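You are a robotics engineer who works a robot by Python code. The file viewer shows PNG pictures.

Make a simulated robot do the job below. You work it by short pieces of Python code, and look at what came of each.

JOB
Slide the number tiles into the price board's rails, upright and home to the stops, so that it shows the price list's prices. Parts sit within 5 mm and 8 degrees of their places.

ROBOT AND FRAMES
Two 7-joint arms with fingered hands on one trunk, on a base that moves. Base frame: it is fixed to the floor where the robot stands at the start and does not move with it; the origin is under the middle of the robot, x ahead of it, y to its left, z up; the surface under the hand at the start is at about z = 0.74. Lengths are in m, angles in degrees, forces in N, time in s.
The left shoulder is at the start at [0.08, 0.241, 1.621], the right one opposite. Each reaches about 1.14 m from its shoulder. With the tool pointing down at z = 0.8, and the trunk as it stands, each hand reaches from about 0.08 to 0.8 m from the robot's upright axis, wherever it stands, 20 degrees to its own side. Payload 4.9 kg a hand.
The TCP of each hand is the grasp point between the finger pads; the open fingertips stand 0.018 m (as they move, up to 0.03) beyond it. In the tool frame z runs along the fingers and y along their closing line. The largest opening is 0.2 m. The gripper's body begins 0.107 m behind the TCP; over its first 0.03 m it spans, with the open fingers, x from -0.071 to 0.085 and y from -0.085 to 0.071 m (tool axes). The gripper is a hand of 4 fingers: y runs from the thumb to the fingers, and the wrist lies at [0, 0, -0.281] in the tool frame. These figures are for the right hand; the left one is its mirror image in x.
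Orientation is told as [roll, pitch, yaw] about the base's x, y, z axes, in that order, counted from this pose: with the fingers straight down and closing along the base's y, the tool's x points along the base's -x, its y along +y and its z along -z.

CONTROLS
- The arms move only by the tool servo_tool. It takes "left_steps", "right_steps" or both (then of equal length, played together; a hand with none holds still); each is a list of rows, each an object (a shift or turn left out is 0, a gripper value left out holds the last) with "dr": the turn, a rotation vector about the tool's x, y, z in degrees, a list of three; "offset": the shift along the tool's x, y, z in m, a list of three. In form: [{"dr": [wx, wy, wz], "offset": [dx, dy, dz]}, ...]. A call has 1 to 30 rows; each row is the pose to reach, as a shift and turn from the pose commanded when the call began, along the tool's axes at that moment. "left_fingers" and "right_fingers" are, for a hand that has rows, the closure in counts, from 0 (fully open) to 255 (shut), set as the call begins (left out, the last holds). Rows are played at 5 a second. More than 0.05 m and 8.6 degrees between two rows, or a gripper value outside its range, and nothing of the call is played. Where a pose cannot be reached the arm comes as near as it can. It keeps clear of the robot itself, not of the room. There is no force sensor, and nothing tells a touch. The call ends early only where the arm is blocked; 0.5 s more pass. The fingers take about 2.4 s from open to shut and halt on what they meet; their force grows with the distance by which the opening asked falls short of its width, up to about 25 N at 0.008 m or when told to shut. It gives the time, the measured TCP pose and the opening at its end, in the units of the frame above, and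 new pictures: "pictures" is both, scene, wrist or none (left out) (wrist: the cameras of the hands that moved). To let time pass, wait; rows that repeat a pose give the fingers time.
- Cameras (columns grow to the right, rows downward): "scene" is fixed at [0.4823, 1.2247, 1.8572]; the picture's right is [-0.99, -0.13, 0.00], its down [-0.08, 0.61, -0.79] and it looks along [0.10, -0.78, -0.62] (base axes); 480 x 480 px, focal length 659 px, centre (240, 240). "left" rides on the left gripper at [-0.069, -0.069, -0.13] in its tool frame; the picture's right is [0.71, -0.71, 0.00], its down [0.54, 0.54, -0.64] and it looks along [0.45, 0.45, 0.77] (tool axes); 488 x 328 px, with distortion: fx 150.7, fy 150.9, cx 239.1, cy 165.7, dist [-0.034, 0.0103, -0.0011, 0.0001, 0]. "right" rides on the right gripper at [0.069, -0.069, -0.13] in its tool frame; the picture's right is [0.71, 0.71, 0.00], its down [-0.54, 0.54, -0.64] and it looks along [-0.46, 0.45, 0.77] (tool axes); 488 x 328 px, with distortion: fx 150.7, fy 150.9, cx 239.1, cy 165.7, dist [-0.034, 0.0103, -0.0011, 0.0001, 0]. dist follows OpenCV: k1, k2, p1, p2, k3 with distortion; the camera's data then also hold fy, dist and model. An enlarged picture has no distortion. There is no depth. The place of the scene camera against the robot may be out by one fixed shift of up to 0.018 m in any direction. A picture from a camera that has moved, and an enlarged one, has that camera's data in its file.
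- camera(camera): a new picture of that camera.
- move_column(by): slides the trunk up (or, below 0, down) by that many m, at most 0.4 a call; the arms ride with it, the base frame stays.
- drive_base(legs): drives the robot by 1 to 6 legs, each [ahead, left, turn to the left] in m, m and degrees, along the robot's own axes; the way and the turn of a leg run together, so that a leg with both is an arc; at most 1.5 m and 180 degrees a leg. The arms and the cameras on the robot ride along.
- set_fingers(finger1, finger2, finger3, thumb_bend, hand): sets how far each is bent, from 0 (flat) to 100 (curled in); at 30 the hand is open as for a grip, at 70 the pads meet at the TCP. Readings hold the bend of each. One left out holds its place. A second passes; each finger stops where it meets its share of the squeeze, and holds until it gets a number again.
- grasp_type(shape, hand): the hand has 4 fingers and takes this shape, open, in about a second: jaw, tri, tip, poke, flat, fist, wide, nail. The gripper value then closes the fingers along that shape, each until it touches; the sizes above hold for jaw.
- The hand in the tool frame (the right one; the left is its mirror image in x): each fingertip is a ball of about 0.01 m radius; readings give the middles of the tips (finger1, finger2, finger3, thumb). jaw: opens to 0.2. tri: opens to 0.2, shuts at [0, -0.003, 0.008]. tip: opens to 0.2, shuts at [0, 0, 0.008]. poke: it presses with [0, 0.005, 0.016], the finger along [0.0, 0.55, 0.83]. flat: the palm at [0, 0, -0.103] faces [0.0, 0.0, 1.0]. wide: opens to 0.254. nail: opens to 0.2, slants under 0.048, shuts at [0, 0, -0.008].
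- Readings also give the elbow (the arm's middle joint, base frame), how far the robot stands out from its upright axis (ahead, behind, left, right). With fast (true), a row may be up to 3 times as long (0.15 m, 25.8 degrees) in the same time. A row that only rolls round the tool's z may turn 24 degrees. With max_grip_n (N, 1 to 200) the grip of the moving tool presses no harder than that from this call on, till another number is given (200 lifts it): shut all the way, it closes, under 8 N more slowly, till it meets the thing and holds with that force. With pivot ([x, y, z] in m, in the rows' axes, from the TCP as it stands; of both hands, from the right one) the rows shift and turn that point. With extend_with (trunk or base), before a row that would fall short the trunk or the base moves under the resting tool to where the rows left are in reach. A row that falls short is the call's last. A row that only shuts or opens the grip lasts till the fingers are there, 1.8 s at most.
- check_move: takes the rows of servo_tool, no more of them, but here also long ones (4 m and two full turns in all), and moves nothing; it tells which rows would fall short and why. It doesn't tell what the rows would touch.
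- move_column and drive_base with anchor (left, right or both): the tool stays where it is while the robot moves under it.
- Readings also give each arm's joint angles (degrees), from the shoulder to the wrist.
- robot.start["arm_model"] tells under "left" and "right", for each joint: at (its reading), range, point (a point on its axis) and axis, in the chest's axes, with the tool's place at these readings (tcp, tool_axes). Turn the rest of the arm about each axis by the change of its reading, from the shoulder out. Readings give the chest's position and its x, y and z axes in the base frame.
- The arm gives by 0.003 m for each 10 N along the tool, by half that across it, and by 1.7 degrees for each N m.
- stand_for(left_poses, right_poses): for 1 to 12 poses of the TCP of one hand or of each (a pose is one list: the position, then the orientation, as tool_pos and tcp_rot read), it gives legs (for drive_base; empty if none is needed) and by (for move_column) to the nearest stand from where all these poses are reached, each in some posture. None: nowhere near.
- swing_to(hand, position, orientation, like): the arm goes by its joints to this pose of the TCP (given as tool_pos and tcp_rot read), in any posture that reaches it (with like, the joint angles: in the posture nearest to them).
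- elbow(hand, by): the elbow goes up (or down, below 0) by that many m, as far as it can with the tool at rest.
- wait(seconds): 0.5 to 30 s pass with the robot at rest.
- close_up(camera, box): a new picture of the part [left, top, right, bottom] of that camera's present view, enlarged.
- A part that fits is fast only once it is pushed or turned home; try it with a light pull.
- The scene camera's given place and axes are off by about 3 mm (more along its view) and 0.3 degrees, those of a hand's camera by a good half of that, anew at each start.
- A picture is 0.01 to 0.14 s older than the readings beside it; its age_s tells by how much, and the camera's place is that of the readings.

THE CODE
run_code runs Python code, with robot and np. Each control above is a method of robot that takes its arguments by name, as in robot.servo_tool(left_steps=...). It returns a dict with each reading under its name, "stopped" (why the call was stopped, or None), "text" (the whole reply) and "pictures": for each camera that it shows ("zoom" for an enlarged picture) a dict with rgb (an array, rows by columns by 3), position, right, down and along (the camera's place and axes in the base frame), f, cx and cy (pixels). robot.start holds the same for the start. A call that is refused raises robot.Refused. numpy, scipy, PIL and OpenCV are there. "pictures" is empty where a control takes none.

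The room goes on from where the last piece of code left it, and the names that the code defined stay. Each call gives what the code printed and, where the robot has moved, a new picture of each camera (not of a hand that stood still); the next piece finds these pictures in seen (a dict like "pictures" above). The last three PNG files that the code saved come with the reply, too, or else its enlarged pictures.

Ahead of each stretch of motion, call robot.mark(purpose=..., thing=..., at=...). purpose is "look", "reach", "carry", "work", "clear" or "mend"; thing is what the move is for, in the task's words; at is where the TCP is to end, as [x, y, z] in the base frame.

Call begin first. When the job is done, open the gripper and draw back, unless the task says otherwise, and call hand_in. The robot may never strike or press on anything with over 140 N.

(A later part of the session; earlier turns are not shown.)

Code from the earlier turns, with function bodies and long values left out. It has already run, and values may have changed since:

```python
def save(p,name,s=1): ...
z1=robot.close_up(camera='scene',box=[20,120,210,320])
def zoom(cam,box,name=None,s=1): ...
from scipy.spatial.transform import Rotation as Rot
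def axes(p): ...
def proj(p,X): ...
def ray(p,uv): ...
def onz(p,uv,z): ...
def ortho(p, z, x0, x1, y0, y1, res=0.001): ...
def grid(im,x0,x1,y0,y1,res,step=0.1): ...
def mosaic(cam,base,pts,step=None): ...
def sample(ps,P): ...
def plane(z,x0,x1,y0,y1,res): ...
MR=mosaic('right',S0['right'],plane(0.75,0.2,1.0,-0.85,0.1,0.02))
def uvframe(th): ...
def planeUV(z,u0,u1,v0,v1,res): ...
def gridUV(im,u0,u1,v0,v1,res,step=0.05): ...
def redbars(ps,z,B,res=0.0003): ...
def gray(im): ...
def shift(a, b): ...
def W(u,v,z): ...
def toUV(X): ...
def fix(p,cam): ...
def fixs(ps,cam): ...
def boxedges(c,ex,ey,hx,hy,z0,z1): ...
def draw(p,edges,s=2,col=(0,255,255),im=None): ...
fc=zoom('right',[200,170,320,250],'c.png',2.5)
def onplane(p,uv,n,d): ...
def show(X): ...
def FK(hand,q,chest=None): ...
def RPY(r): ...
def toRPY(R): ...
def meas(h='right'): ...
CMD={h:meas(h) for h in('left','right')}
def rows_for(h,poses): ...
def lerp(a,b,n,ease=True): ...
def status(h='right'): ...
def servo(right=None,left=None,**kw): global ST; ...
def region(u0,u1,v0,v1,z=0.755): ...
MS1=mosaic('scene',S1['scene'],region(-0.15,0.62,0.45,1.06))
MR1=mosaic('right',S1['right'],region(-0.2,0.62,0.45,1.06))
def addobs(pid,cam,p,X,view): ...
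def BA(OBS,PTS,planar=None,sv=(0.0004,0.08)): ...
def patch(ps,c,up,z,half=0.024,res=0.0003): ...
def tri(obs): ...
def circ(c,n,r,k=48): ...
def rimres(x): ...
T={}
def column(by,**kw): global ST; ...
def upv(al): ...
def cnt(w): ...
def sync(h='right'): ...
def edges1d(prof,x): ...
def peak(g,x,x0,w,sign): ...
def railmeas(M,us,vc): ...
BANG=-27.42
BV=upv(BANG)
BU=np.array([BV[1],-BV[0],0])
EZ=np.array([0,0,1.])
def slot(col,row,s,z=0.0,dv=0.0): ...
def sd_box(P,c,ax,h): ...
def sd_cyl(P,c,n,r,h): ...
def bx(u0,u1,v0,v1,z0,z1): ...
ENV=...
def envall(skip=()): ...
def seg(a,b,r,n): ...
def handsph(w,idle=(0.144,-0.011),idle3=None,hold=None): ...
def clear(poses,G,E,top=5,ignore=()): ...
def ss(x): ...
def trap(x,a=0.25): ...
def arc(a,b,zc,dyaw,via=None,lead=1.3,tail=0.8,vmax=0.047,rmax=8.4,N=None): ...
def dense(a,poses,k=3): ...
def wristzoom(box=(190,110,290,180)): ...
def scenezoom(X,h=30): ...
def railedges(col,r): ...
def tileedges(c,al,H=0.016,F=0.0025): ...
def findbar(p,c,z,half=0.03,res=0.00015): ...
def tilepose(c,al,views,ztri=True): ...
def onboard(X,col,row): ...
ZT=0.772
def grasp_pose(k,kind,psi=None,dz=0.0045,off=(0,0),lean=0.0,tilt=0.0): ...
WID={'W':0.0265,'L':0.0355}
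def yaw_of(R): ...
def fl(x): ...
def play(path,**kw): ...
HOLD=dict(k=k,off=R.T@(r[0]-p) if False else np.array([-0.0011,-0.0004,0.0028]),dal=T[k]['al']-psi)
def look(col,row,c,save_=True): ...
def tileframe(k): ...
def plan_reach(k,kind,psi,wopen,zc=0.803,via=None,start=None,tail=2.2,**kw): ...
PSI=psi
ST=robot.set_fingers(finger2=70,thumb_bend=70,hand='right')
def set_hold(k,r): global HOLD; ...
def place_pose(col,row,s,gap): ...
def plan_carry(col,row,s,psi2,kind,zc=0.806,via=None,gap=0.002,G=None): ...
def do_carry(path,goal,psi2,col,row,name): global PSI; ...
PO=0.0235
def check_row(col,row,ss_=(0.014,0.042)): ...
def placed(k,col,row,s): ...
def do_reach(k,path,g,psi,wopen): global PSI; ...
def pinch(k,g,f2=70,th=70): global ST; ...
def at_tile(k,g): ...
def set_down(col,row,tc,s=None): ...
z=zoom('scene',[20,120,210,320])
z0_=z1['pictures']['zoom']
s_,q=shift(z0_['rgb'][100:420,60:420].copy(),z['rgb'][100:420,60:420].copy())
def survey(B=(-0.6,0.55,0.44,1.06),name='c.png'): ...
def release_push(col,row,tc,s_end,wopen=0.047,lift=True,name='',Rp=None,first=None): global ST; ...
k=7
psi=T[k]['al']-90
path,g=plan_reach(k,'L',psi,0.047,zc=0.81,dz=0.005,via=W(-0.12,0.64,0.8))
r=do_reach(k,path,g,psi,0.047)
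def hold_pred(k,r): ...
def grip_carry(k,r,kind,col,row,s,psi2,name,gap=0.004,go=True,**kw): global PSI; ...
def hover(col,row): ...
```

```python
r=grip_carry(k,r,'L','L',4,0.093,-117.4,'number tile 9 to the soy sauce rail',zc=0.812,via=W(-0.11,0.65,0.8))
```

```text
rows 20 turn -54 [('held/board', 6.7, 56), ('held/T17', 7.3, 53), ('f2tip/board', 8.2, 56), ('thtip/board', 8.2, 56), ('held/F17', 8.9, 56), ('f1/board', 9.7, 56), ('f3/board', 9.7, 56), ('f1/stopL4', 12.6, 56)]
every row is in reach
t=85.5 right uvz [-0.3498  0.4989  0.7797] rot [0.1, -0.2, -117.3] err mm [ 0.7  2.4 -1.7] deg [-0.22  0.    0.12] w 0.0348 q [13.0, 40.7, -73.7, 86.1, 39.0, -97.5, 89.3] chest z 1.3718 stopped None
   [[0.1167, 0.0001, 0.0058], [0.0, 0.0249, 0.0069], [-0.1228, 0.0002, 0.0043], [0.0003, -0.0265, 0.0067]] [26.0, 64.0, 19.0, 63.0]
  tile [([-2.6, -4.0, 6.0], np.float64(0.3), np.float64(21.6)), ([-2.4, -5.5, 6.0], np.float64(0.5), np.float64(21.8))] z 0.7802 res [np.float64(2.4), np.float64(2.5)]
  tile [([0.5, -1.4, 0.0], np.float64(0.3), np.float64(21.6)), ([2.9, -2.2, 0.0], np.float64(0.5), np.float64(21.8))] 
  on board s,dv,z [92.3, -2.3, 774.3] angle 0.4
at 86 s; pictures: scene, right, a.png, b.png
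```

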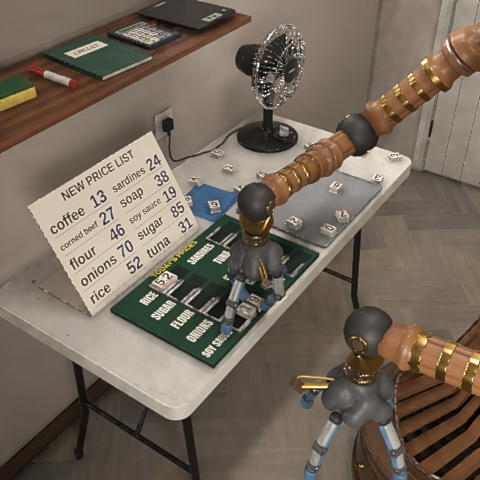

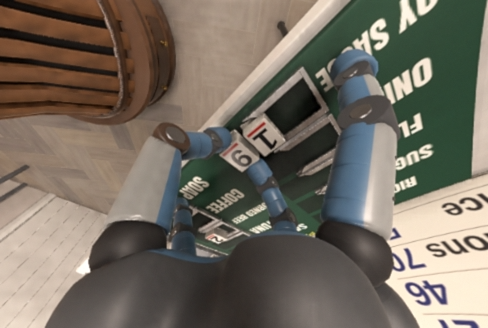

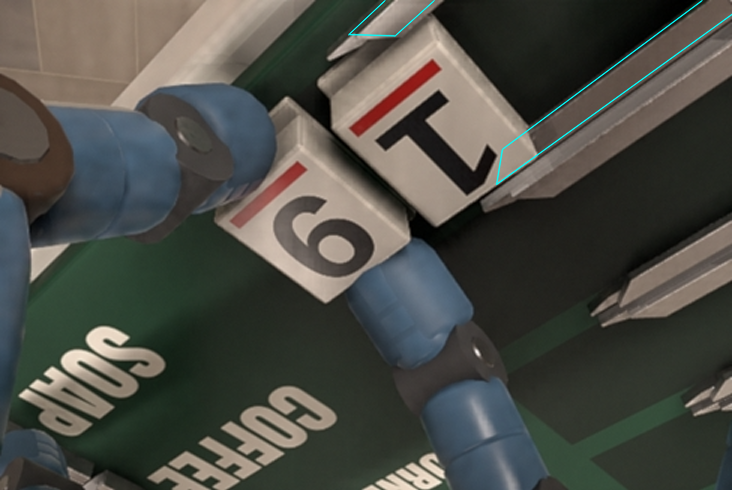

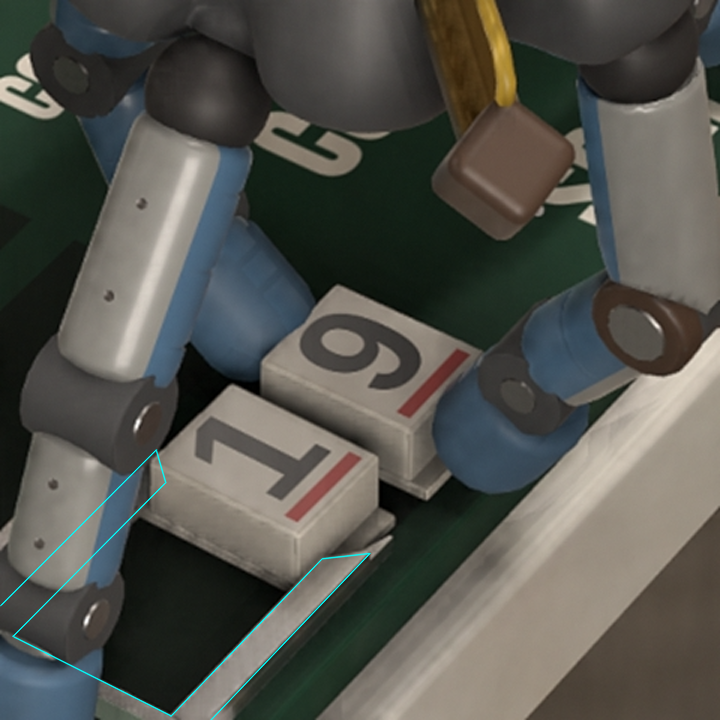

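```python
tc=set_down('L',4,slot('L',4,0.092,0.7752,-0.0027))
def resting(col,row,tc):
    c=np.r_[tc[:2],ZT]; b=scenezoom(c); a=wristzoom((180,110,320,210))
    rb=tilepose(c,BANG,[b]); ra=tilepose(c,BANG,[a]); r=rb or ra
    E=railedges(col,row); save(draw(a,E,1.5),'a.png'); save(draw(b,E,1.5),'b.png')
    print('  resting s,dv',(onboard(r[0],col,row)[:2]*1000).round(1),'angle',round(r[1]-BANG,1)); return r
r=resting('L',4,tc)
```

```text
t=86.2 right uvz [-0.3478  0.4997  0.7787] rot [0.1, -0.2, -117.3] err mm [-2.6 -1.   1.9] deg [-0.22  0.    0.12] w 0.0348 q [13.1, 40.7, -73.7, 85.9, 39.0, -97.3, 89.0] chest z 1.3718 stopped None
  tile [([1.1, 2.2, 0.0], np.float64(0.4), np.float64(21.8))] 
  tile [([-2.2, 2.9, 0.0], np.float64(0.4), np.float64(22.0))] 
  resting s,dv [95.1  0.3] angle 0.4
at 86 s; pictures: scene, a.png, b.png
```

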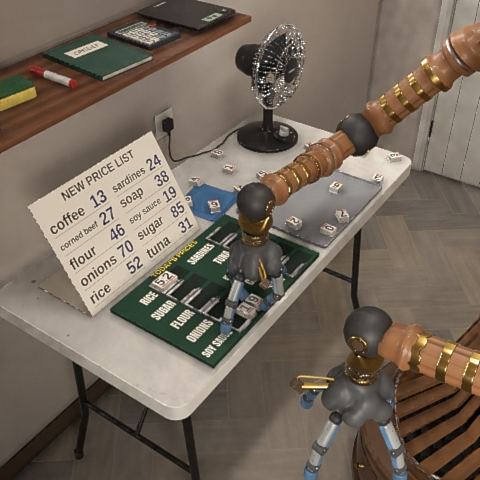

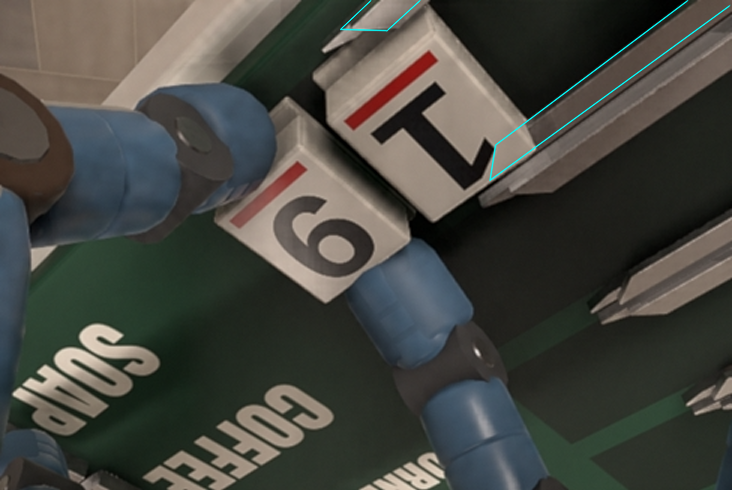

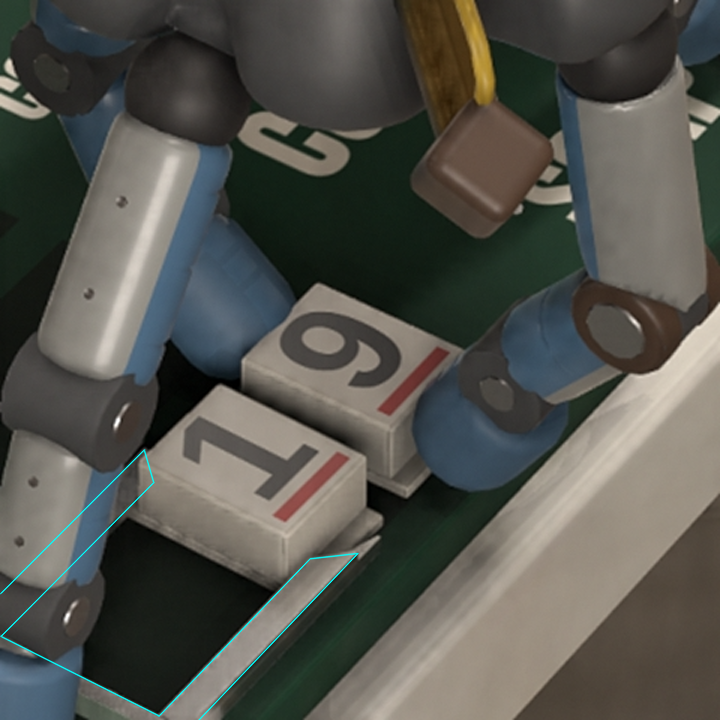

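```python
a=wristzoom((180,110,320,210)); b=scenezoom(slot('L',4,0.075,ZT))
for c in (slot('L',4,0.0592,ZT),slot('L',4,0.094,ZT)):
    tilepose(c,BANG,[a,b],False); tilepose(c,BANG,[a,b])
r_=robot.check_move(right_steps=[{'offset':[0,0,0],'dr':[0,0,0]}]); print(r_['text'])
p,R=meas(); print(show(p),[show(p+R@np.array(f)) for f in ST['right_fingertips']])
ST2=robot.camera(camera='right')['pictures']['right']; print(show(ST2['position']),show(p+R@np.array([0.069,-0.069,-0.13])))
```

```text
tile [([-1.9, 1.2, 0.0], np.float64(-1.1), np.float64(22.0)), ([0.1, 0.2, 0.0], np.float64(-1.1), np.float64(21.7))] 
  tile [([-2.7, -0.2, 3.2], np.float64(-1.1), np.float64(22.0)), ([-2.7, -1.6, 3.2], np.float64(-1.1), np.float64(21.7))] z 0.7752 res [np.float64(2.3), np.float64(2.3)]
  tile [([-2.2, 1.0, 0.0], np.float64(0.3), np.float64(22.1)), ([1.1, 0.3, 0.0], np.float64(0.5), np.float64(21.8))] 
  tile [([-6.4, -2.5, 8.2], np.float64(0.3), np.float64(22.1)), ([-6.1, -4.3, 8.2], np.float64(0.5), np.float64(21.8))] z 0.7802 res [np.float64(2.9), np.float64(3.0)]
every row is in reach
right fingertips at the last pose, as now bent (base frame): [[0.657, 0.186, 0.771], [0.626, 0.072, 0.77], [0.547, -0.026, 0.773], [0.581, 0.095, 0.77]]
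[-0.348  0.5    0.779] [array([-0.464,  0.5  ,  0.772]), array([-0.348,  0.525,  0.772]), array([-0.225,  0.499,  0.775]), array([-0.348,  0.473,  0.772])]
[-0.419  0.431  0.907] [-0.418  0.431  0.908]
at 86 s; pictures: scene, 283_zoom.png, 284_zoom.png
```

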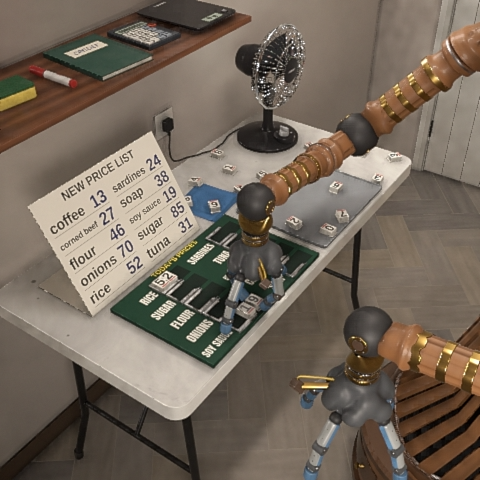

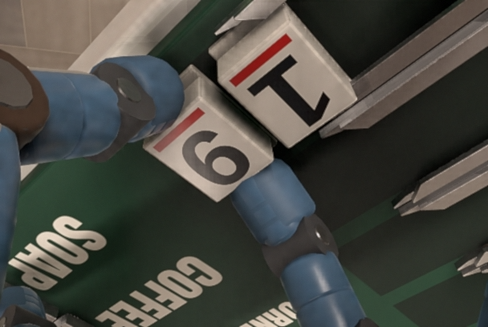

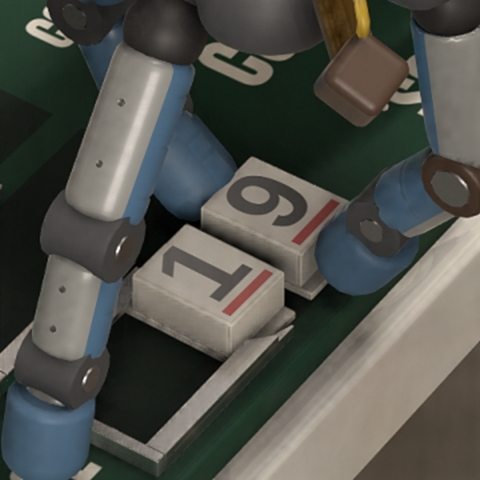

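```python
c0=CMD['right']; tgt=(c0[0]-EZ*0.0018+BV*0.0003,c0[1]); servo(right=[tgt,tgt])
r=resting('L',4,slot('L',4,0.093,ZT))
if abs(onboard(r[0],'L',4)[1])<0.0025:
    release_push('L',4,r[0],0.0402,name='number tiles 1 and 9')
    check_row('L',4)
```

```text
t=86.7 right uvz [-0.3475  0.5017  0.7778] rot [0.1, -0.2, -117.3] err mm [-1.2 -1.9  2.8] deg [-0.22  0.    0.12] w 0.0348 q [13.1, 40.6, -73.7, 85.7, 38.9, -97.1, 88.8] chest z 1.3718 stopped None
  tile [([0.8, -0.5, 0.0], np.float64(0.5), np.float64(21.8))] 
  tile [([0.1, 0.4, 0.0], np.float64(0.5), np.float64(21.8))] 
  resting s,dv [93.8 -0.5] angle 0.5
t=88.8 right uvz [-0.3191  0.4976  0.7758] rot [0.1, -0.1, -117.2] err mm [-0.6  2.2 -1.7] deg [-0.13 -0.04  0.22] w 0.048 q [18.7, 38.4, -76.7, 90.7, 37.5, -98.6, 88.5] chest z 1.3726 stopped None
t=92.5 right uvz [-0.3714  0.499   0.8012] rot [0.1, -0.1, -117.3] err mm [ 0.2  2.1 -0.3] deg [-0.13 -0.04  0.12] w 0.0081 q [9.5, 43.3, -71.5, 84.5, 40.8, -98.3, 90.3] chest z 1.3705 stopped None
   [[0.146, -0.0002, -0.014], [-0.0003, 0.0137, 0.0078], [-0.1463, 0.0002, -0.0126], [0.0003, -0.0139, 0.0084]] [0.0, 68.0, 0.0, 68.0]
  tile [([0.3, 0.2, 0.0], np.float64(-0.1), np.float64(21.8))] 
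  s,dv [14.3  0.2] angle -0.1
  tile [([0.3, 0.4, 0.0], np.float64(0.2), np.float64(21.6))] 
  s,dv [42.3  0.4] angle 0.2
at 93 s; pictures: scene, right, a.png, b.png
```

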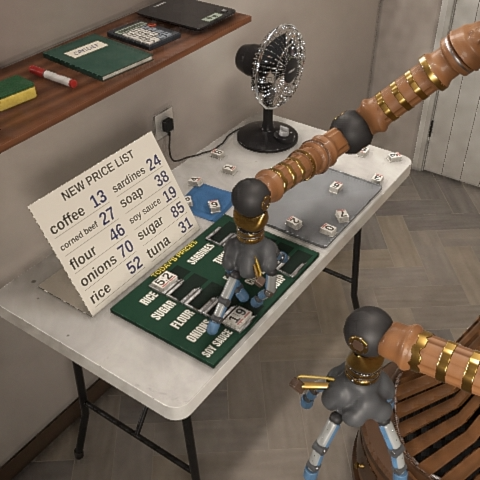

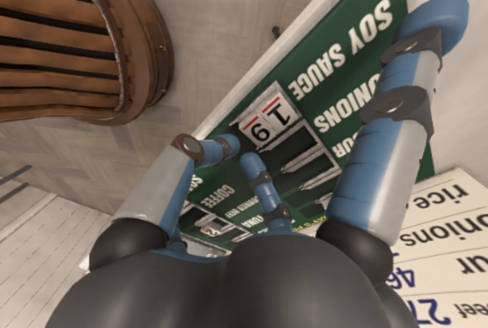

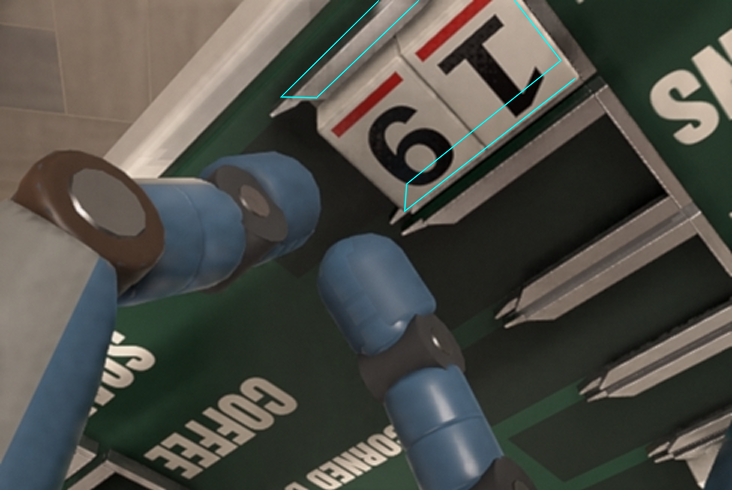

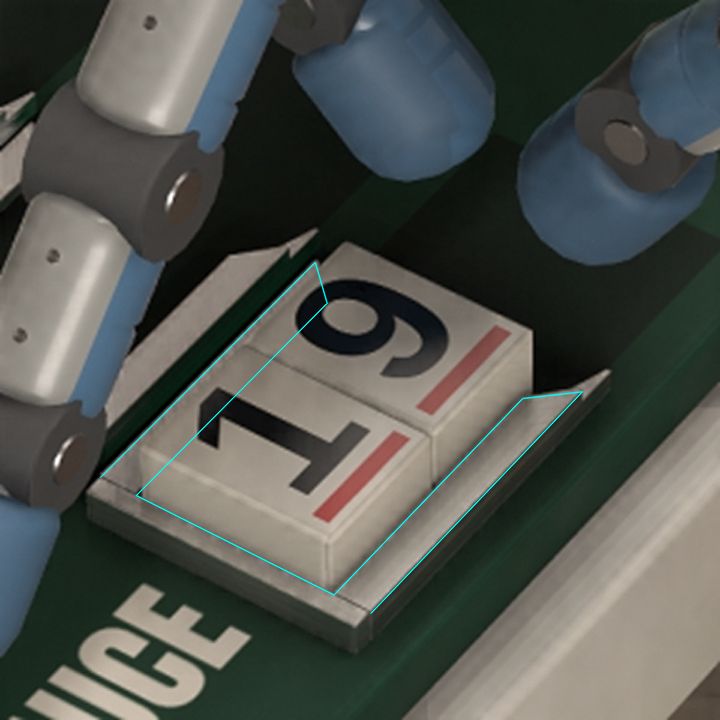

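```python
placed(17,'L',4,0.014); placed(7,'L',4,0.042)
def sync(h='right',gain=0.15): CMD[h]=(CMD[h][0]+gain*(meas(h)[0]-CMD[h][0]),CMD[h][1])
k=16; psi=T[k]['al']-270
path,g=plan_reach(k,'L',psi,0.043,zc=0.808,dz=0.023,off=(0,0.002),tail=1.0)
robot.mark(purpose='reach',thing='number tile 4',at=fl(g[0]-EZ*0.018))
play(path,right_fingers=cnt(0.043)); PSI=psi
r=at_tile(k,g)
a=wristzoom(); p,R=meas(); c=T[k]['c']; u,v=toUV(c)
B=(u-0.04,u+0.05,v-0.035,v+0.055); res=0.00015
save(np.hstack([gridUV(sample(M,planeUV(0.750,*B,res)),*B,res,0.01) for M in (fixs(MS1,'scene'),fixs(MR,'right'))]),'c.png')
```

```text
rows 19 turn -5 [('f2tip/T16', 9.0, 56), ('thtip/T16', 11.7, 56), ('f2tip/rimB', 15.9, 56), ('f2tip/T9', 18.0, 17), ('f2tip/F16', 19.5, 56), ('f2/T16', 20.8, 56), ('thtip/F16', 20.8, 56)]
every row is in reach
t=97.3 right uvz [0.2742 0.723  0.7833] rot [-0.1, 0.0, -122.0] err mm [-0.1 -0.5  0.1] deg [0.05 0.08 0.13] w 0.0449 q [93.0, 50.2, -94.7, 97.8, 50.0, -91.4, 38.2] chest z 1.3704 stopped None
  tile [([-0.2, -1.0, 0.0], np.float64(-0.3), np.float64(22.0))] 
  tile [([-0.0, -0.0, 0.0], np.float64(-0.1), np.float64(21.9))] 
  tile in tool [ 0.6  0.9 23.1]
   [[0.146, -0.0002, -0.014], [-0.0001, 0.0318, 0.0077], [-0.1463, 0.0002, -0.0126], [-0.0001, -0.0321, 0.0079]] [0.0, 61.0, 0.0, 61.0]
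at 97 s; pictures: scene, right, a.png, b.png, c.png
```

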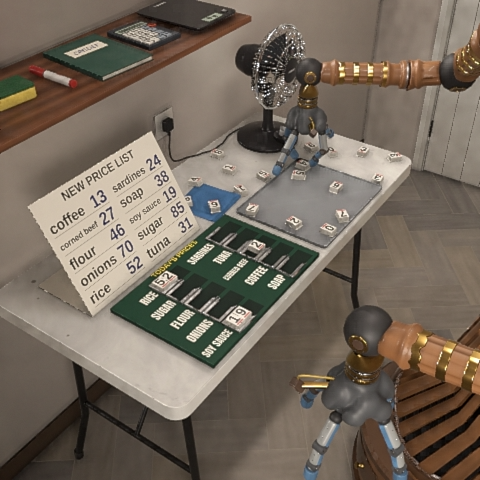

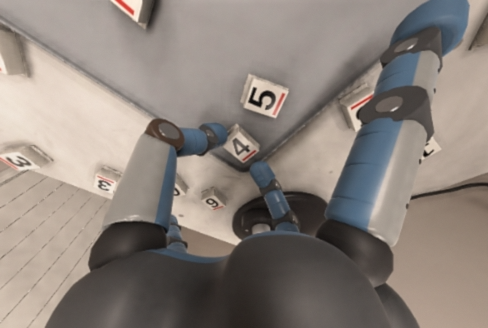

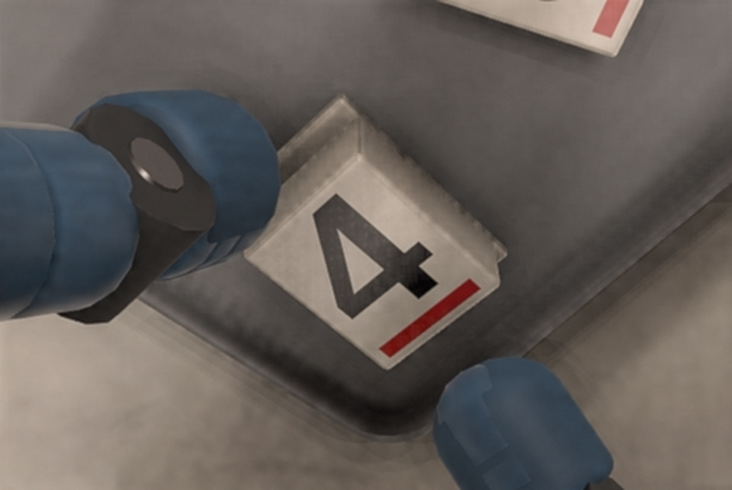

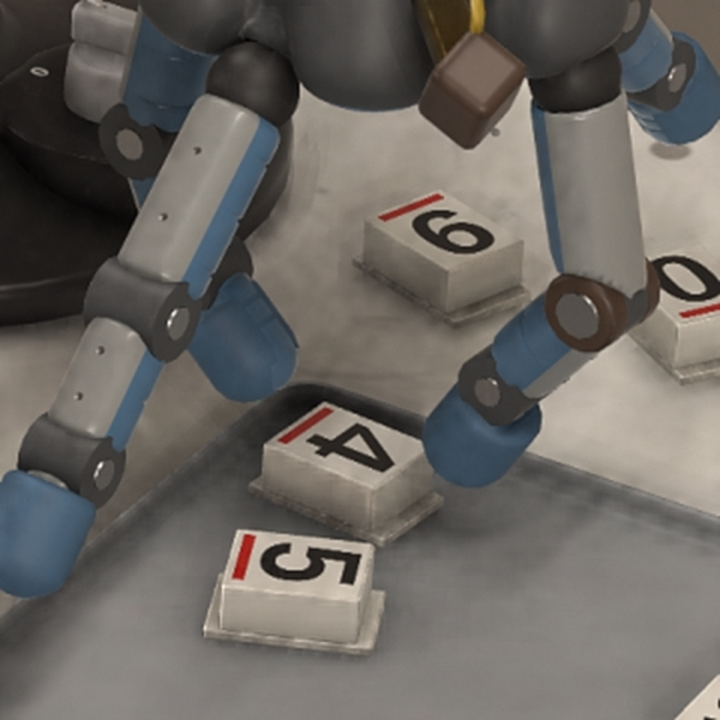

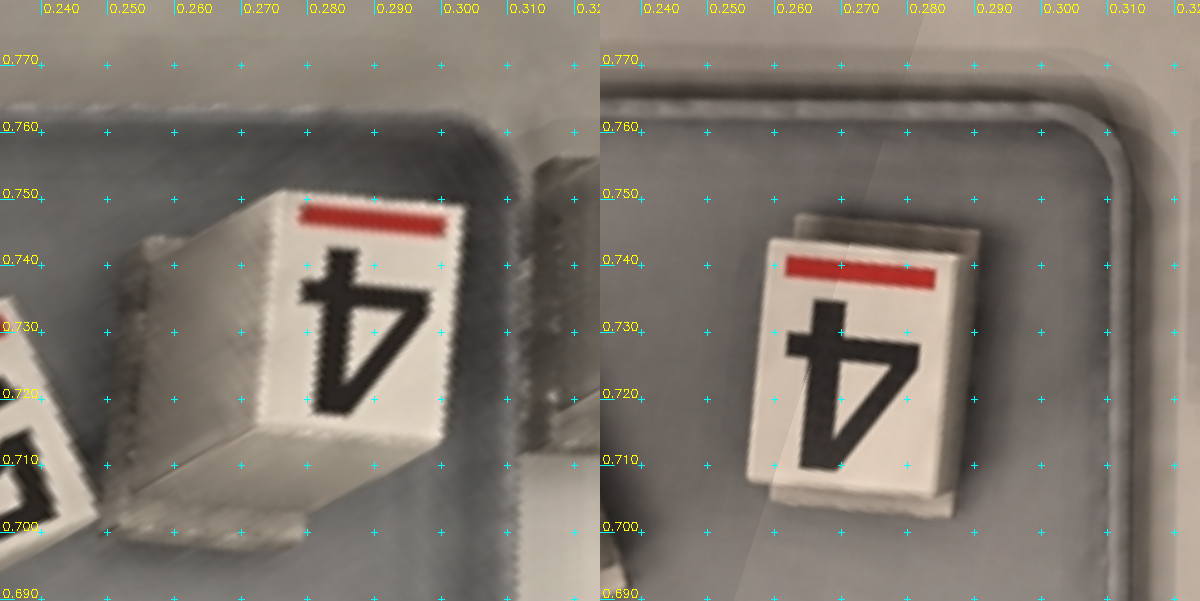

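```python
p,R=CMD['right']; g=(p-R[:,1]*0.0019-EZ*0.0175,R)
servo(right=[(np.r_[g[0][:2],p[2]-0.004],R),(g[0]+EZ*0.007,R),(g[0]+EZ*0.002,R),g])
r=at_tile(k,g)
```

```text
t=98.5 right uvz [0.2745 0.7216 0.7664] rot [0.0, 0.0, -122.2] err mm [ 0.1 -1.2  0.7] deg [ 0.    0.   -0.07] w 0.0449 q [93.1, 49.7, -96.0, 96.4, 49.3, -89.5, 37.8] chest z 1.37 stopped None
  tile [([-1.1, 0.2, 0.0], np.float64(-0.3), np.float64(21.9))] 
  tile [([-0.0, -0.0, 0.0], np.float64(-0.1), np.float64(21.8))] 
  tile in tool [2.  3.2 6.2]
   [[0.146, -0.0002, -0.014], [-0.0001, 0.0318, 0.0077], [-0.1463, 0.0002, -0.0126], [-0.0001, -0.0321, 0.0079]] [0.0, 61.0, 0.0, 61.0]
at 99 s; pictures: scene, right, a.png, b.png
```

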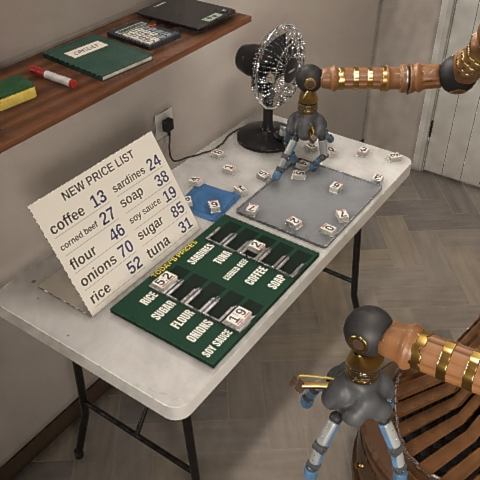

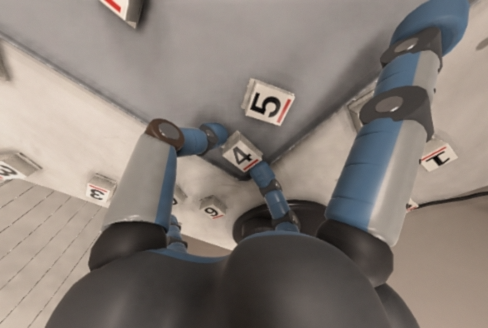

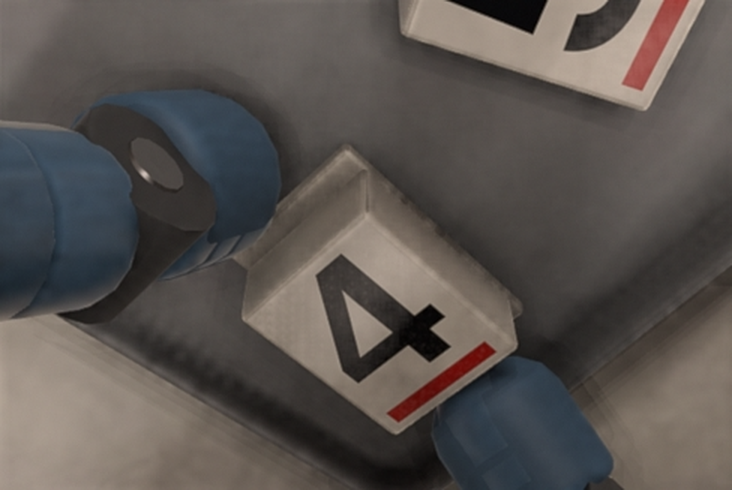

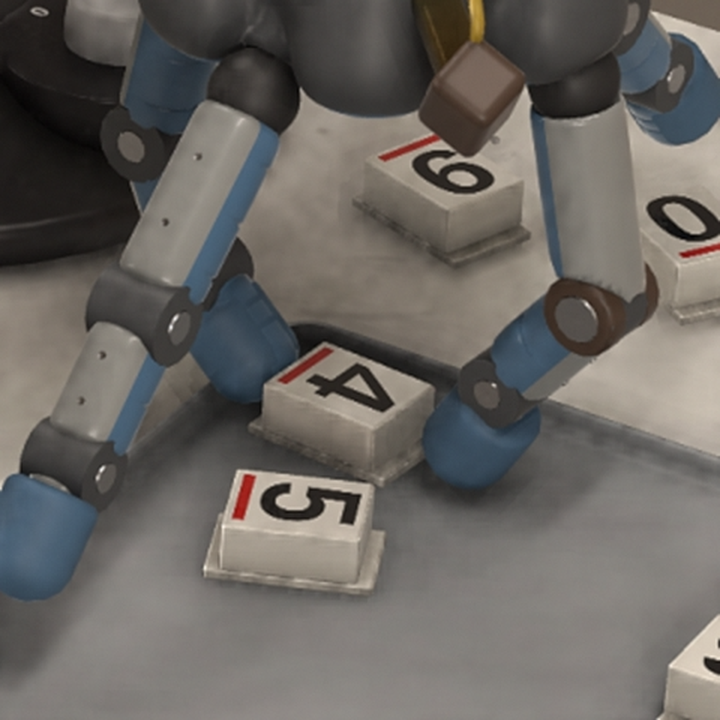

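```python
grip_carry(k,r,'L','L',2,0.085,62.6,'',go=False,zc=0.812,via=W(-0.04,0.63,0.8),gap=0.0015)
print(clear([CMD['right']],handsph(0.0355,(0.125,0.002)),envall([k]),6))
```

```text
rows 30 turn 185 [('held/board', 5.0, 86), ('held/wallL21', 6.1, 86), ('held/wallL2-1', 6.5, 86), ('f2tip/board', 6.5, 86), ('thtip/board', 6.5, 86), ('f1/board', 8.0, 86), ('f3/board', 8.0, 86), ('held/wallL1-1', 11.5, 86)]
right hand would fall short: row 26, 27, 28, 29, 30 (row 26: joint 7 at its end (1 is at the shoulder); short by 0.003 m and 17.0 degrees; another posture of the arm reaches the last pose; with extend_with the robot looks for a place from which the rows are in reach)
[('f3/T20', -2.8, 0), ('f2tip/tray', 3.8, 0), ('thtip/tray', 3.8, 0), ('f2tip/rimB', 5.2, 0), ('f2tip/table', 7.8, 0), ('thtip/table', 7.8, 0)]
at 99 s; pictures: scene
```

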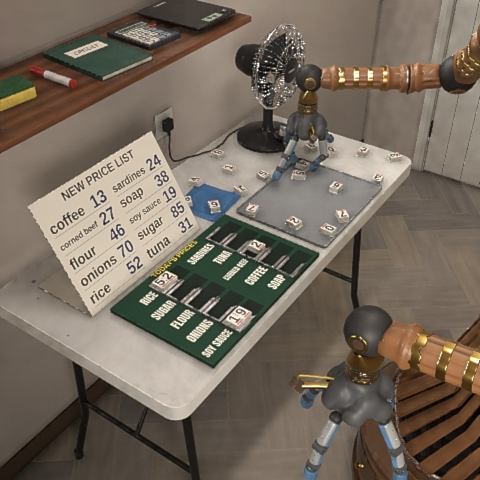

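```python
def rows_for(h,poses):
    p0,Rr=CMD[h]; out=[]; prev=np.zeros(3)
    for p,R in poses:
        rv=Rot.from_matrix(Rr.T@R).as_rotvec(); n=np.linalg.norm(rv)
        if n>1e-6: rv=min((rv,rv*(1-2*np.pi/n)),key=lambda x:np.linalg.norm(x-prev))
        prev=rv; out.append({'offset':[round(float(v),6) for v in Rr.T@(p-p0)],'dr':[round(float(v),4) for v in np.degrees(rv)]})
    return out
RMAX=12.0
def plan_carry(col,row,s,psi2,kind,zc=0.806,via=None,gap=0.002,G=None,rmax=None):
    sync(); goal=place_pose(col,row,s,gap)
    dy=yaw_of(goal[1])-yaw_of(CMD['right'][1]); dy=(psi2-PSI)+((dy-(psi2-PSI)+180)%360-180)
    path=arc(CMD['right'],goal,zc,dy,via=via,tail=1.8,rmax=rmax or RMAX)
    print('rows',len(path),'turn',round(dy),clear(dense(CMD['right'],path)[3:],G or handsph(WID[kind],hold=kind),envall([HOLD['k']]),8))
    print(robot.check_move(right_steps=rows_for('right',path)[:30])['text'].split('\n')[0])
    return path,goal,PSI+dy
grip_carry(k,r,'L','L',2,0.085,62.6,'',go=False,zc=0.812,via=W(-0.04,0.63,0.8),gap=0.0015)
```

```text
rows 22 turn 185 [('held/board', 5.0, 62), ('held/wallL21', 6.1, 62), ('held/wallL2-1', 6.5, 62), ('f2tip/board', 6.5, 62), ('thtip/board', 6.5, 62), ('f1/board', 8.0, 62), ('f3/board', 8.0, 62), ('held/wallL1-1', 11.5, 62)]
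every row is in reach
at 99 s; pictures: scene
```

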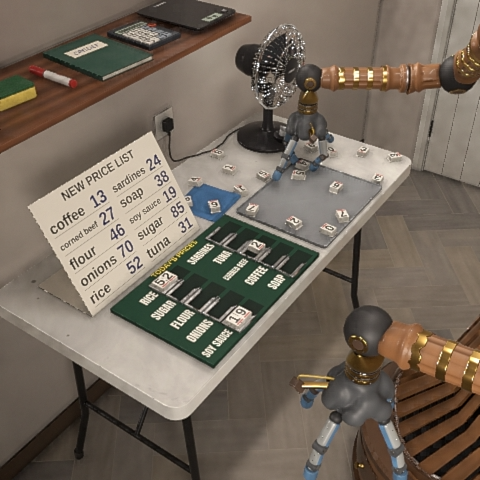

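```python
def grip_carry(k,r,kind,col,row,s,psi2,name,gap=0.0015,go=True,sink=0.0,**kw):
    global PSI
    hold_pred(k,r)
    c0=CMD['right']; zoff=c0[0][2]-r[0][2]; HOLD['off'][2]=0.5*(HOLD['off'][2]+zoff)-sink
    low=(c0[0]-EZ*sink,c0[1]); CMD['right']=low
    path,goal,psi2=plan_carry(col,row,s,psi2,kind,gap=gap,G=handsph(WID[kind],(0.116,0.006),hold=kind),**kw)
    CMD['right']=c0
    if not go: return
    robot.mark(purpose='carry',thing=name,at=fl(goal[0]))
    play(([low]*4 if sink else [c0])+path,right_fingers=cnt(WID[kind]-0.008)); PSI=psi2
    print('  ',ST['right_fingertips'],ST['right_bend'])
    return hover(col,row)
r=grip_carry(k,r,'L','L',2,0.085,62.6,'number tile 4 to the flour rail',zc=0.812,via=W(-0.04,0.63,0.8),sink=0.0012)
```

```text
rows 22 turn 185 [('held/board', 3.6, 62), ('f2tip/board', 5.1, 62), ('thtip/board', 5.1, 62), ('held/wallL21', 5.4, 62), ('held/wallL2-1', 5.8, 62), ('f1/board', 6.6, 62), ('f3/board', 6.6, 62), ('thtip/wallL1-1', 10.7, 62)]
every row is in reach
Traceback (most recent call last):
  File "code59", line 14, in <module>
    r=grip_carry(k,r,'L','L',2,0.085,62.6,'number tile 4 to the flour rail',zc=0.812,via=W(-0.04,0.63,0.8),sink=0.0012)
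  File "code59", line 11, in grip_carry
    play(([low]*4 if sink else [c0])+path,right_fingers=cnt(WID[kind]-0.008)); PSI=psi2
    ~~~~^^^^^^^^^^^^^^^^^^^^^^^^^^^^^^^^^^^^^^^^^^^^^^^^^^^^^^^^^^^^^^^^^^^^^
  File "code30", line 8, in play
    servo(right=path[i:i+30],**(kw if i==0 else {}))
    ~~~~~^^^^^^^^^^^^^^^^^^^^^^^^^^^^^^^^^^^^^^^^^^^
  File "code12", line 30, in servo
    ST=robot.servo_tool(**a,**kw)
Refused: row 9 steps farther than a row can; nothing moved
at 99 s; pictures: scene
```

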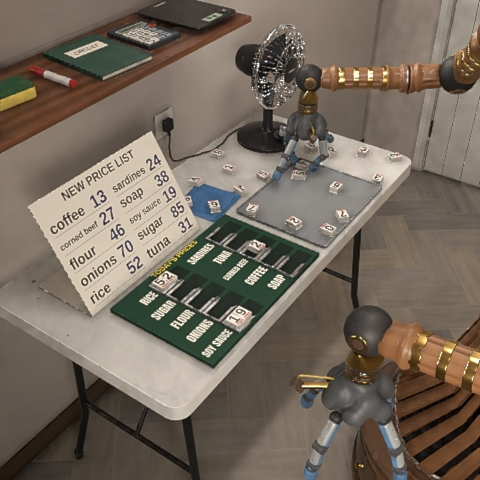

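```python
RMAX=8.5
def trap(x,a=0.25):
    a=min(a,0.14); x=np.clip(x,0,1); v=1/(1-a)
    return np.where(x<a,v*x*x/(2*a),np.where(x>1-a,1-v*(1-x)**2/(2*a),v*(x-a/2)))
def grip_carry(k,r,kind,col,row,s,psi2,name,gap=0.0015,go=True,sink=0.0,**kw):
    global PSI
    hold_pred(k,r)
    c0=CMD['right']; zoff=c0[0][2]-r[0][2]; HOLD['off'][2]=0.5*(HOLD['off'][2]+zoff)-sink
    low=(c0[0]-EZ*sink,c0[1]); CMD['right']=low
    path,goal,psi2=plan_carry(col,row,s,psi2,kind,gap=gap,G=handsph(WID[kind],(0.116,0.006),hold=kind),**kw)
    CMD['right']=c0
    if not go: return
    robot.mark(purpose='carry',thing=name,at=fl(goal[0]))
    pre=[low]*4 if sink else [c0]; f=cnt(WID[kind]-0.008)
    if len(pre)+len(path)<=30: play(pre+path,right_fingers=f)
    else: servo(right=pre[:2],right_fingers=f); play(path)
    PSI=psi2
    print('  ',ST['right_fingertips'],ST['right_bend'])
    return hover(col,row)
r=grip_carry(k,r,'L','L',2,0.085,62.6,'number tile 4 to the flour rail',zc=0.812,via=W(-0.04,0.63,0.8),sink=0.0012)
```

```text
rows 29 turn 185 [('held/board', 3.6, 83), ('f2tip/board', 5.1, 83), ('thtip/board', 5.1, 83), ('held/wallL21', 5.4, 83), ('held/wallL2-1', 5.8, 83), ('f1/board', 6.6, 83), ('f3/board', 6.6, 83), ('thtip/wallL1-1', 10.7, 83)]
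every row is in reach
t=99.4 right uvz [0.2737 0.7196 0.7654] rot [-0.1, -0.1, -122.1] err mm [-1.3  0.8  0.7] deg [-0.03  0.14  0.03] w 0.0336 q [93.1, 49.6, -96.1, 96.3, 49.2, -89.5, 37.8] chest z 1.37 stopped None
t=106.6 right uvz [-0.3554  0.613   0.7794] rot [-0.2, 0.3, 62.8] err mm [-0.  -2.2  1.1] deg [-0.36 -0.04 -0.07] w 0.0343 q [12.9, 66.3, -98.8, 70.6, 69.5, -74.6, -90.3] chest z 1.3721 stopped None
   [[0.1167, -0.0002, 0.0062], [0.0004, 0.0255, 0.0065], [-0.1155, -0.0003, 0.006], [0.0002, -0.0246, 0.0073]] [26.0, 64.0, 26.0, 63.0]
  tile [([-3.7, -1.3, 1.1], np.float64(0.4), np.float64(22.2)), ([-3.1, -2.0, 1.1], np.float64(0.8), np.float64(22.1))] z 0.7757 res [np.float64(1.3), np.float64(1.6)]
  tile [([-4.2, -2.0, 0.0], np.float64(0.4), np.float64(22.2)), ([-2.2, -1.2, -0.0], np.float64(0.8), np.float64(22.1))] 
  on board s,dv,z [83.7, -0.6, 774.6] angle 0.6
at 107 s; pictures: scene, right, a.png, b.png
```

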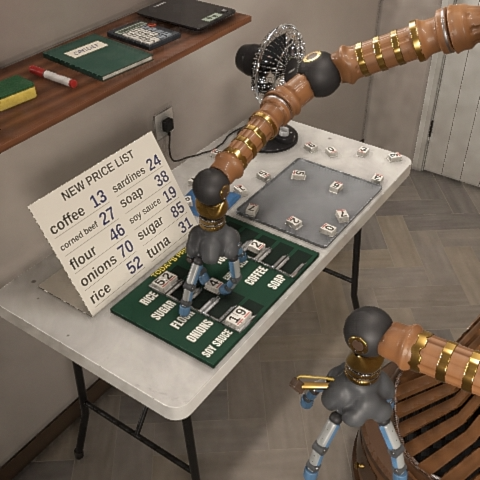

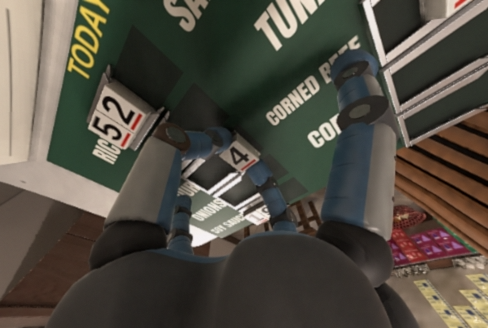

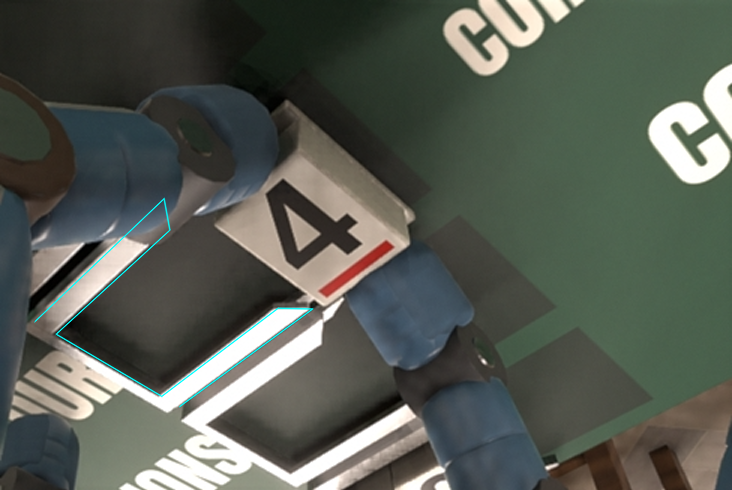

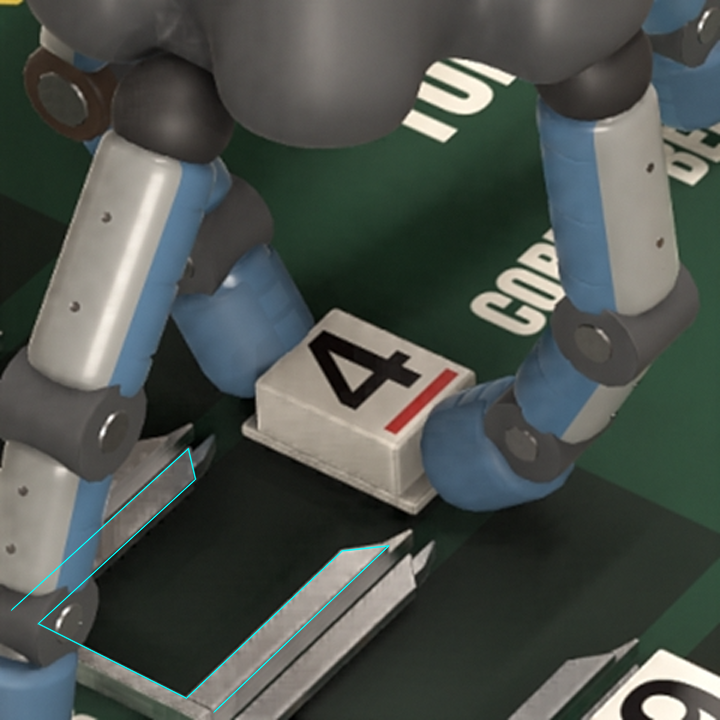

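```python
def release_push(col,row,tc,s_end,wopen=0.047,name='',Rp=None,setdown=True):
    """tile (top centre tc) is held by its ends at the rail's mouth: let go, get behind it, push"""
    p,R=CMD['right']; d=onboard(tc,col,row); Rp=R if Rp is None else Rp
    if setdown and (d[2]-ZT>0.002 or abs(d[1])>0.002):
        p=p-EZ*max(d[2]-ZT,0)-BV*d[1]; servo(right=[(p,R)]); d[1]=0
    zp=ZT+0.0048
    back=(slot(col,row,d[0]+0.030,zp,d[1]*0.5),Rp)
    robot.mark(purpose='work',thing=f'slide {name} into its rail',at=fl(slot(col,row,s_end+PO,zp)))
    servo(right=[CMD['right']]+lerp((p,R),back,3),right_fingers=cnt(wopen))
    if abs(ST['right_gripper_width']-wopen)>0.004: raise RuntimeError('fingers not there')
    sync(); hold=CMD['right']
    e=(slot(col,row,s_end+PO,zp),Rp); n=int(np.ceil(np.linalg.norm(e[0]-hold[0])/0.009))
    rows=[hold]+lerp(hold,e,n)+[e,(e[0]+BU*0.004+EZ*0.006,Rp),(e[0]+BU*0.008+EZ*0.024,Rp)]
    servo(right=rows,right_fingers=cnt(0.009)); sync()
    print('  ',ST['right_fingertips'],ST['right_bend'])
release_push('L',2,slot('L',2,0.084,0.775,-0.0008),0.045,name='number tile 4')
rr=check_row('L',2,(0.045,))
```

```text
t=107.1 right uvz [-0.3548  0.6127  0.7771] rot [-0.1, 0.3, 62.8] err mm [-1.2 -2.2  1.8] deg [-0.31  0.05 -0.07] w 0.0343 q [12.8, 66.0, -98.9, 70.2, 69.4, -74.4, -90.6] chest z 1.3721 stopped None
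t=109.2 right uvz [-0.3262  0.6131  0.7771] rot [-0.2, 0.2, 62.8] err mm [ 1.4 -0.9  0.3] deg [-0.27 -0.09 -0.07] w 0.0468 q [17.4, 66.5, -101.1, 76.0, 68.6, -74.5, -88.9] chest z 1.3719 stopped None
t=112.9 right uvz [-0.3626  0.6119  0.7986] rot [-0.3, 0.2, 62.8] err mm [-0.4 -1.1 -2.2] deg [-0.31 -0.18 -0.07] w 0.0093 q [12.7, 68.0, -98.5, 71.7, 70.7, -75.7, -89.5] chest z 1.3715 stopped None
   [[0.1458, -0.0005, -0.0128], [0.0006, 0.0139, 0.0082], [-0.144, 0.0001, -0.0109], [-0.0003, -0.0139, 0.0082]] [0.0, 68.0, 0.0, 68.0]
  tile [([1.3, 0.1, 0.0], np.float64(0.7), np.float64(22.0))] 
  s,dv [46.3  0.1] angle 0.7
at 113 s; pictures: scene, right, a.png, b.png
```

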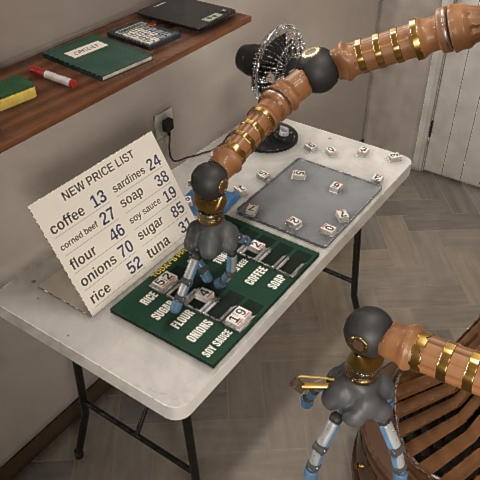

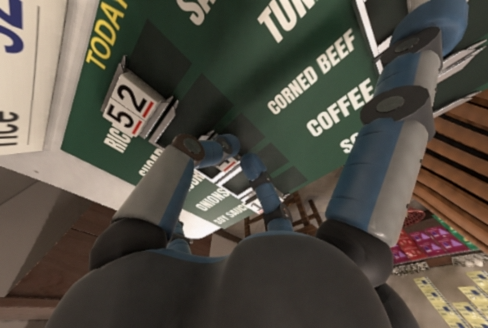

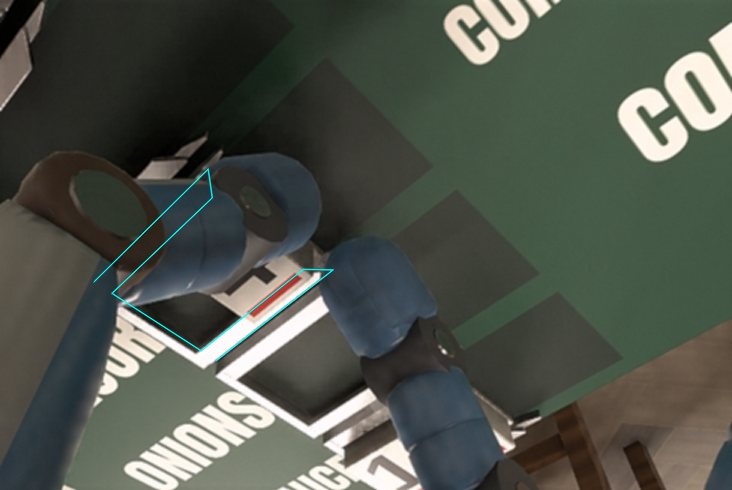

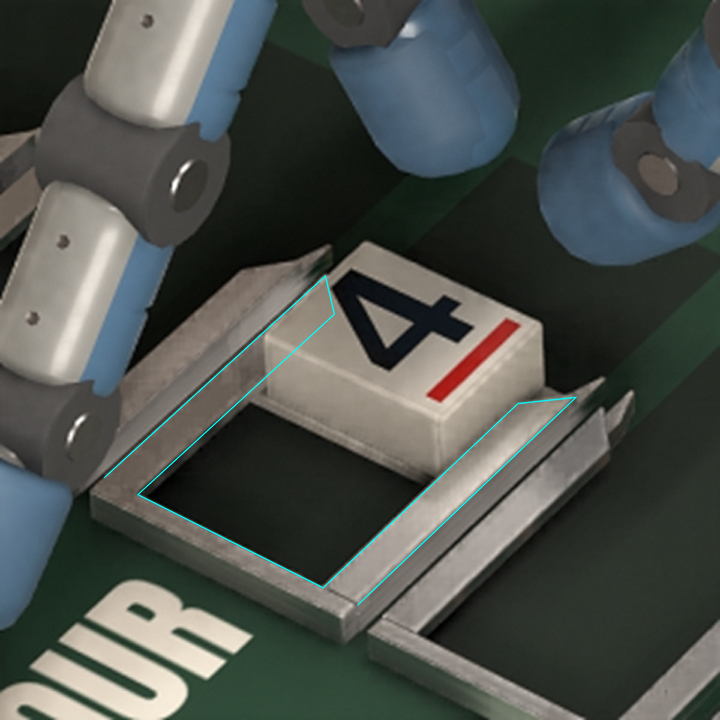

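```python
placed(16,'L',2,0.0463)
fcf=fix(fc,'right'); z0=fix(z1['pictures']['zoom'],'scene')
# right edge of the card as the meeting of two viewing planes
def vplane(p,a,b):
    n=np.cross(ray(p,np.array(a,float)),ray(p,np.array(b,float))); n/=np.linalg.norm(n); return n,n@p['position']
ce=zoom('scene',[140,120,210,240]); 
n1,d1=vplane(z0,(326,27),(443,265)); n2,d2=vplane(fcf,np.array([616,226.])/2.5,np.array([331,810.])/2.5)
for z in (0.745,0.8,0.9,1.0):
    X=np.linalg.solve(np.array([n1,n2,EZ]),[d1,d2,z]); print(np.r_[toUV(X),z].round(4))
e=ENV['card']; c,ax,h=e[1:]
cs=[c+ax[:,0]*a*h[0]+ax[:,1]*b*h[1] for a,b in((-1,-1),(1,-1),(1,1),(-1,1))]; E=list(zip(cs,cs[1:]+cs[:1]))
save(draw(z0,E),'a.png')
save(draw(fcf,[(cs[1],cs[2]),(cs[0],cs[1])],2),'b.png')
B=(-0.19,0.1,0.77,1.0); res=0.0004
save(np.vstack([gridUV(sample(M,planeUV(0.761,*B,res)),*B,res,0.02) for M in (fixs(MR,'right'),fixs(MR1,'right'))]),'c.png')
```

```text
[-0.1682  0.8048  0.745 ]
[-0.168   0.8356  0.8   ]
[-0.1676  0.8916  0.9   ]
[-0.1673  0.9476  1.    ]
at 113 s; pictures: a.png, b.png, c.png
```

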